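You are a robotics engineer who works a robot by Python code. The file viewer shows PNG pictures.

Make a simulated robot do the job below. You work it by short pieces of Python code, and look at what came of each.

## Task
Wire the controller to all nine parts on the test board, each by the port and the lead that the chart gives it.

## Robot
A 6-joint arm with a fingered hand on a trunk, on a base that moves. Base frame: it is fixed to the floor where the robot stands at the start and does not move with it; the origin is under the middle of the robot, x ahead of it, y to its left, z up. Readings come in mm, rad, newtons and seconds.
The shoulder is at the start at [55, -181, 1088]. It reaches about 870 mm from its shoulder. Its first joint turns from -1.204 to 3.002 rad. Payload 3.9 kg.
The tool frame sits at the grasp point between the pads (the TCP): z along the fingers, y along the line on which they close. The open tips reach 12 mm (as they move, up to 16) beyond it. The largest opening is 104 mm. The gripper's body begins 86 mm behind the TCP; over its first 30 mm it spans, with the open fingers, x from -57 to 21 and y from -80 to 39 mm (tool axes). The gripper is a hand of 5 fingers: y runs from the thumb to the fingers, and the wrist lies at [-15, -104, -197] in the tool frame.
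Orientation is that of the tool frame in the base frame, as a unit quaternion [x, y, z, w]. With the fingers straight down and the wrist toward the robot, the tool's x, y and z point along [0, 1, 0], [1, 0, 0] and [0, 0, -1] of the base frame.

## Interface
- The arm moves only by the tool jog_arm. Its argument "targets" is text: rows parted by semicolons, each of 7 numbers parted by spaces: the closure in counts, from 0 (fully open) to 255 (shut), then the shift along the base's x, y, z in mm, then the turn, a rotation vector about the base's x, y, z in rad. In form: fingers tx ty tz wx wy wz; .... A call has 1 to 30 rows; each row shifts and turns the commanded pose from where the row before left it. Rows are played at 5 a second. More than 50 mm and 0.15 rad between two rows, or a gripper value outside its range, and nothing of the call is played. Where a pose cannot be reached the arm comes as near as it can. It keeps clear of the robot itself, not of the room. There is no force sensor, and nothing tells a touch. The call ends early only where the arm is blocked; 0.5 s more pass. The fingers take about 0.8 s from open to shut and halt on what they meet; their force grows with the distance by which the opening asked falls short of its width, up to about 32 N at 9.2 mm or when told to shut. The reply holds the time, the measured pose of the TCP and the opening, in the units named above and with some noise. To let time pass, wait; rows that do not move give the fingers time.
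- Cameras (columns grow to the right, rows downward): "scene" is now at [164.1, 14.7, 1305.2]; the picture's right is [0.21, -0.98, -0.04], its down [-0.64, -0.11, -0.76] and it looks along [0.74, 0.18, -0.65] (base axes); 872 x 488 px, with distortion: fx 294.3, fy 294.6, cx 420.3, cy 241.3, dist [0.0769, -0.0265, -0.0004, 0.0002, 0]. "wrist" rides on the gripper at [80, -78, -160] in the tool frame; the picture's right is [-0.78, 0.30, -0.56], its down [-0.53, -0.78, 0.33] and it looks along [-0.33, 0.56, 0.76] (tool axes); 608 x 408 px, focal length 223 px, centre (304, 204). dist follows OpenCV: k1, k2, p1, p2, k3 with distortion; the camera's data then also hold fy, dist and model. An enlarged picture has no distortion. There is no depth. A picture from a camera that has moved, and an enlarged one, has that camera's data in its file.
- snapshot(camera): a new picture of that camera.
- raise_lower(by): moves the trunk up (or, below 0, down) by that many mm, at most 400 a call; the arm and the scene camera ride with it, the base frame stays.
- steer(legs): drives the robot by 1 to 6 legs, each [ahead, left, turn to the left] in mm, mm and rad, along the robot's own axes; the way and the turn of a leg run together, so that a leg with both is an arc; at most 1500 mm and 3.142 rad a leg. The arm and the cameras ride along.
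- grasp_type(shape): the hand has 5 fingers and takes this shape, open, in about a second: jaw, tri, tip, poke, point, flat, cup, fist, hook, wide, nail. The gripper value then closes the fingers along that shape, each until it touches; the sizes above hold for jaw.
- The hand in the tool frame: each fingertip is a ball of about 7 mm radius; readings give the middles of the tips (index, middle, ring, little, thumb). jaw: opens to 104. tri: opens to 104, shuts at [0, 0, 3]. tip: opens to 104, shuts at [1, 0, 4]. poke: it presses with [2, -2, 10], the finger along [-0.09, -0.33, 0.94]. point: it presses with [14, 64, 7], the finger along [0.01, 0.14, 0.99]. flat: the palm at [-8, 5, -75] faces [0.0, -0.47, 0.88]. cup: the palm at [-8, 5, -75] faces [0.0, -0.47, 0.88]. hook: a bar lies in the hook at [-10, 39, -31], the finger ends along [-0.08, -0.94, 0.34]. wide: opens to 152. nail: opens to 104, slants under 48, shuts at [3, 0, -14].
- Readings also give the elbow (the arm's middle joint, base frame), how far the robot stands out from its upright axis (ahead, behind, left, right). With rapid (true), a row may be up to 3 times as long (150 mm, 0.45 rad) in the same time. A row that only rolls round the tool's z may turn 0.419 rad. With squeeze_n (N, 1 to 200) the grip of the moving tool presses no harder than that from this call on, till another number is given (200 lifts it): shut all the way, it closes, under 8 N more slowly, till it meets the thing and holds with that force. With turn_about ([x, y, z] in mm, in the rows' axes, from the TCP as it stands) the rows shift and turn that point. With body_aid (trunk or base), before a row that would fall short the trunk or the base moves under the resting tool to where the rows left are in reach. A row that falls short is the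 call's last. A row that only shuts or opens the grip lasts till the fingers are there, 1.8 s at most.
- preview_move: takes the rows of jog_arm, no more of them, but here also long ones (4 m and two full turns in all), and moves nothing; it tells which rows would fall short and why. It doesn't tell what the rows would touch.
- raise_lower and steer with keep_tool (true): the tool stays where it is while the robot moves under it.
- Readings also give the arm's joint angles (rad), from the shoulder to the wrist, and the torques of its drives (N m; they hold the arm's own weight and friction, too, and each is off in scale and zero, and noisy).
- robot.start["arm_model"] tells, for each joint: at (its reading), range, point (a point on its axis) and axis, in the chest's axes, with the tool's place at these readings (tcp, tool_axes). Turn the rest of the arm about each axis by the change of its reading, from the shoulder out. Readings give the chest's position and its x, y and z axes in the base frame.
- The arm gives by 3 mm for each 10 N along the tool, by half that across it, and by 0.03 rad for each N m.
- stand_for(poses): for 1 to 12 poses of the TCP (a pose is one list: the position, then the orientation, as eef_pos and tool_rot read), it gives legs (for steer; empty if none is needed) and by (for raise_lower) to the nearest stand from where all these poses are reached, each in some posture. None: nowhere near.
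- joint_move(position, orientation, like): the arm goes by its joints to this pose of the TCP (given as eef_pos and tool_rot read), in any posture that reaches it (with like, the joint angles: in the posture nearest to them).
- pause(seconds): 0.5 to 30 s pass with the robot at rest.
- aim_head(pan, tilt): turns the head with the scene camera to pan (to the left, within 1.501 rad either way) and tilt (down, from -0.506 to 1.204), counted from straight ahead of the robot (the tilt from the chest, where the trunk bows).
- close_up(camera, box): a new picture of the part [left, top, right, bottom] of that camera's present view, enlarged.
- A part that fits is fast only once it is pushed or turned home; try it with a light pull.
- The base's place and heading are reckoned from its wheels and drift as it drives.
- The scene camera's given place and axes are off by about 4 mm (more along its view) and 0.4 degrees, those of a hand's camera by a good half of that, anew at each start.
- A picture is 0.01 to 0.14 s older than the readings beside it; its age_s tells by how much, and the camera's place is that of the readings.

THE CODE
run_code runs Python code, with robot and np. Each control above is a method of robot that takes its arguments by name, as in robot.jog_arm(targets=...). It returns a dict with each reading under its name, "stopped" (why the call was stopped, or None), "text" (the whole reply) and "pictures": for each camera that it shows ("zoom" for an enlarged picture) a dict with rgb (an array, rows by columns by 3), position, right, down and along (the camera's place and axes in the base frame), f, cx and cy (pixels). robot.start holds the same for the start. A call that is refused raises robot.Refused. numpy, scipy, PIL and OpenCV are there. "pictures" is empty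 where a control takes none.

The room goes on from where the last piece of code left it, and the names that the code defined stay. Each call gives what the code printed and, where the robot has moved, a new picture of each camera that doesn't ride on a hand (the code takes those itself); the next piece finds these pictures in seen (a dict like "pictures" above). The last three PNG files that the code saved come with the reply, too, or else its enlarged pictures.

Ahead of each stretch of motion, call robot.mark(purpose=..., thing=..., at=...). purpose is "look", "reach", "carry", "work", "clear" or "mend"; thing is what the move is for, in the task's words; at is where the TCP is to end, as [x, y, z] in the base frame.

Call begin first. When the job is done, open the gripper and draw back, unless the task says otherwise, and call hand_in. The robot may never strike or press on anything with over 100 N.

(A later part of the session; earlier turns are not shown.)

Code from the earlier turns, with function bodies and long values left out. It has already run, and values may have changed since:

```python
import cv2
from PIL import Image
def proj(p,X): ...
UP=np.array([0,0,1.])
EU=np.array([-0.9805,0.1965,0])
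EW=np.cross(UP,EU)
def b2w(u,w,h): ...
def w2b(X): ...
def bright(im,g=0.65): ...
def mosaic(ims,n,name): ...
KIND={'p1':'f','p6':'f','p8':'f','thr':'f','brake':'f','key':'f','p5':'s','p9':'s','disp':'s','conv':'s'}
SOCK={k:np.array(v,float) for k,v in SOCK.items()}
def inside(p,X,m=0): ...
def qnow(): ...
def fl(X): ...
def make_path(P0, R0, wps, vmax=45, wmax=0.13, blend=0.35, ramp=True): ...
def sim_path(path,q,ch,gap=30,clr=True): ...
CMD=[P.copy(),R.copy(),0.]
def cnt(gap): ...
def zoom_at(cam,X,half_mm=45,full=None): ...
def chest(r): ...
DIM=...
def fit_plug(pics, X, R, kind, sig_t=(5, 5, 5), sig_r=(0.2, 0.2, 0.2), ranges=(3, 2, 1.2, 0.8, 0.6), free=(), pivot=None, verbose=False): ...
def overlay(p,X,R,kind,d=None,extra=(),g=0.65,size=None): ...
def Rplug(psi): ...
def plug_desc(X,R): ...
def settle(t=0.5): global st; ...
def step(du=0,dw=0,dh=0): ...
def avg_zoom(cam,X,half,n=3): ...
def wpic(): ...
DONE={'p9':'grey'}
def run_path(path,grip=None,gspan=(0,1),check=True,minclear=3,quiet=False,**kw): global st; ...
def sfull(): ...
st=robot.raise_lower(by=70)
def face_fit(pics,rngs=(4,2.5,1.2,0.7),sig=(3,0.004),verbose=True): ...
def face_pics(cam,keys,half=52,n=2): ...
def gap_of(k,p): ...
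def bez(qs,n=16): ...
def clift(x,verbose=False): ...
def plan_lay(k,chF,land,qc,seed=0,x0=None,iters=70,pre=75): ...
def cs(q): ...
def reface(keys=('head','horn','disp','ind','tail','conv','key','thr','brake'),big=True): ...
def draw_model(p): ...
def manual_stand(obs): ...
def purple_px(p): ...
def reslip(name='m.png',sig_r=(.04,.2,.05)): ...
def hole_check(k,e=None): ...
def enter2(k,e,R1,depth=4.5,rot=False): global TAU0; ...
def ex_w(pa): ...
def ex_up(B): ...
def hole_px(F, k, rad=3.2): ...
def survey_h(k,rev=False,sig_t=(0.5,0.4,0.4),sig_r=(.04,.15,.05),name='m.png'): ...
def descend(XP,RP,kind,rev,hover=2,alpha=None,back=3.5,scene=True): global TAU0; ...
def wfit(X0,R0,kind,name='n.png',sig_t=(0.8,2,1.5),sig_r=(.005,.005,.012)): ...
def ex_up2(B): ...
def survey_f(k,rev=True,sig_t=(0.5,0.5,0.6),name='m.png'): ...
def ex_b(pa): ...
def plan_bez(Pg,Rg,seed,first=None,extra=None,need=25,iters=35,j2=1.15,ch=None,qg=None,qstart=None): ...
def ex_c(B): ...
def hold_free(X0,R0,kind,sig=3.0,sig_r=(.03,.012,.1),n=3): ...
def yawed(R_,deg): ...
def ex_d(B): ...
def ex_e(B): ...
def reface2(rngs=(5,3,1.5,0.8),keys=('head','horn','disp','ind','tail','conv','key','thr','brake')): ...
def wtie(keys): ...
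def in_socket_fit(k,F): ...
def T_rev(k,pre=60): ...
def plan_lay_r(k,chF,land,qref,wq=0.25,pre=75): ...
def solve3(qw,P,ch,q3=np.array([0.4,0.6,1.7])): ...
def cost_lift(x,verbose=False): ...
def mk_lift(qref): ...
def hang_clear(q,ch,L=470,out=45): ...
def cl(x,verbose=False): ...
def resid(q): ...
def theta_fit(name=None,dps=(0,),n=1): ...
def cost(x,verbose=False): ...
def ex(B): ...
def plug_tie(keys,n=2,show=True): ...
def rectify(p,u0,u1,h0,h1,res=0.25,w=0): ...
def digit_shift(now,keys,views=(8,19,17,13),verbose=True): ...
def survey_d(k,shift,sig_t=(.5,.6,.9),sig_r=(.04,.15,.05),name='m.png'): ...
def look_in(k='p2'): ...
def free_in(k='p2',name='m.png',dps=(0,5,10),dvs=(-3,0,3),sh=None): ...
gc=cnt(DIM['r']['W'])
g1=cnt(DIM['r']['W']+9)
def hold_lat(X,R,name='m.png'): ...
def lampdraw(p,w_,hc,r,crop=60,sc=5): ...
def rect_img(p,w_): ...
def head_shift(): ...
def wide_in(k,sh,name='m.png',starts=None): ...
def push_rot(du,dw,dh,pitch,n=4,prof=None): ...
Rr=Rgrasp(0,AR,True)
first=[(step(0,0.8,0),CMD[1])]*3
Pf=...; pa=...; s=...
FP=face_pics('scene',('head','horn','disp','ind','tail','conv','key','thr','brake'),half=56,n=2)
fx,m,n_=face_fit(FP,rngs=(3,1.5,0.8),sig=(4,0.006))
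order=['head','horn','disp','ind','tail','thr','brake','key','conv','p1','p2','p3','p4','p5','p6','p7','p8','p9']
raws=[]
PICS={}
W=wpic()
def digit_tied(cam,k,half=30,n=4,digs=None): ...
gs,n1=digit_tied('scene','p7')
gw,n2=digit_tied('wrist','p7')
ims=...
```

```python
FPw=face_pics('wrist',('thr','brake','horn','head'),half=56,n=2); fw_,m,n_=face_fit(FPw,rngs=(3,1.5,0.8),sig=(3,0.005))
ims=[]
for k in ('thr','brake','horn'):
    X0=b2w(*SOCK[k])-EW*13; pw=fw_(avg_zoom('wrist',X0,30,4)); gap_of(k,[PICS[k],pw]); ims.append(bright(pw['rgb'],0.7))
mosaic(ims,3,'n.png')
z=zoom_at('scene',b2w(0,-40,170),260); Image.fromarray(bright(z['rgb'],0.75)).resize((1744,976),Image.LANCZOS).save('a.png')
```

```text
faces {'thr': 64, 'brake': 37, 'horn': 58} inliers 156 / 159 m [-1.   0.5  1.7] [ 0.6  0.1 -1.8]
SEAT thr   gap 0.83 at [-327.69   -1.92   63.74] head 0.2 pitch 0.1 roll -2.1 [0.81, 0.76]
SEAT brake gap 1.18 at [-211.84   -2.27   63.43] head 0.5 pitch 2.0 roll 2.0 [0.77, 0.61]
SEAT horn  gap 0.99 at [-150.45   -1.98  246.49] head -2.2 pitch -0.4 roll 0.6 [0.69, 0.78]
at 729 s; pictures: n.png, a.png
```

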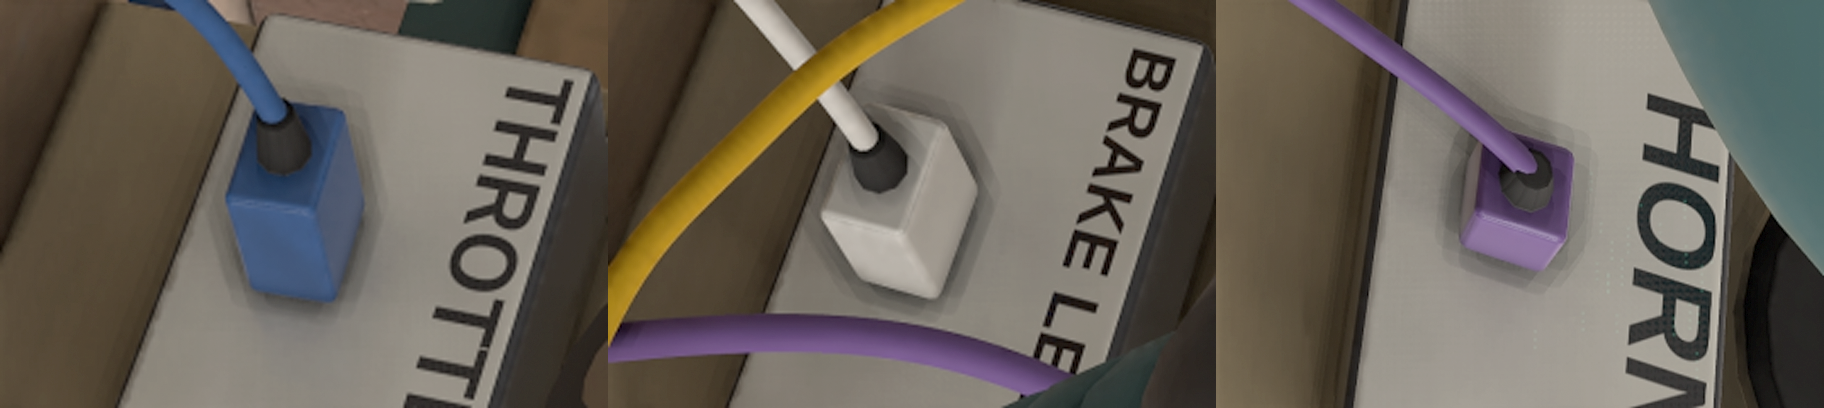

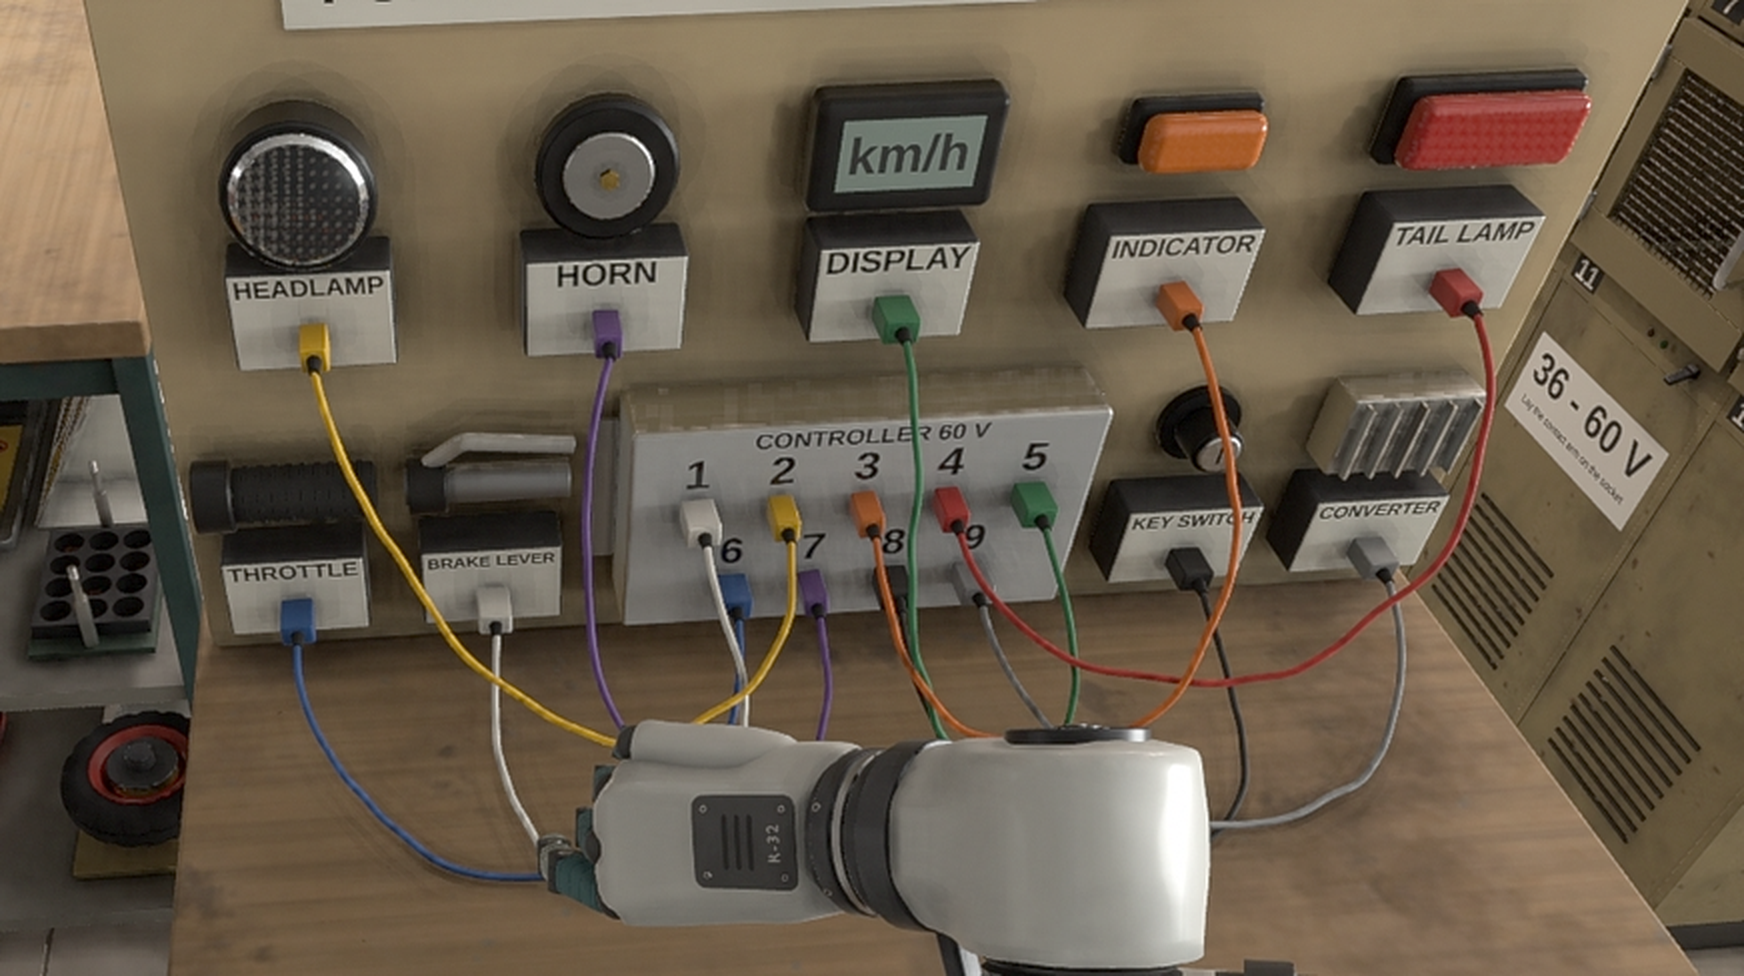

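Request:
hand_in()

```text
Handed in.
```

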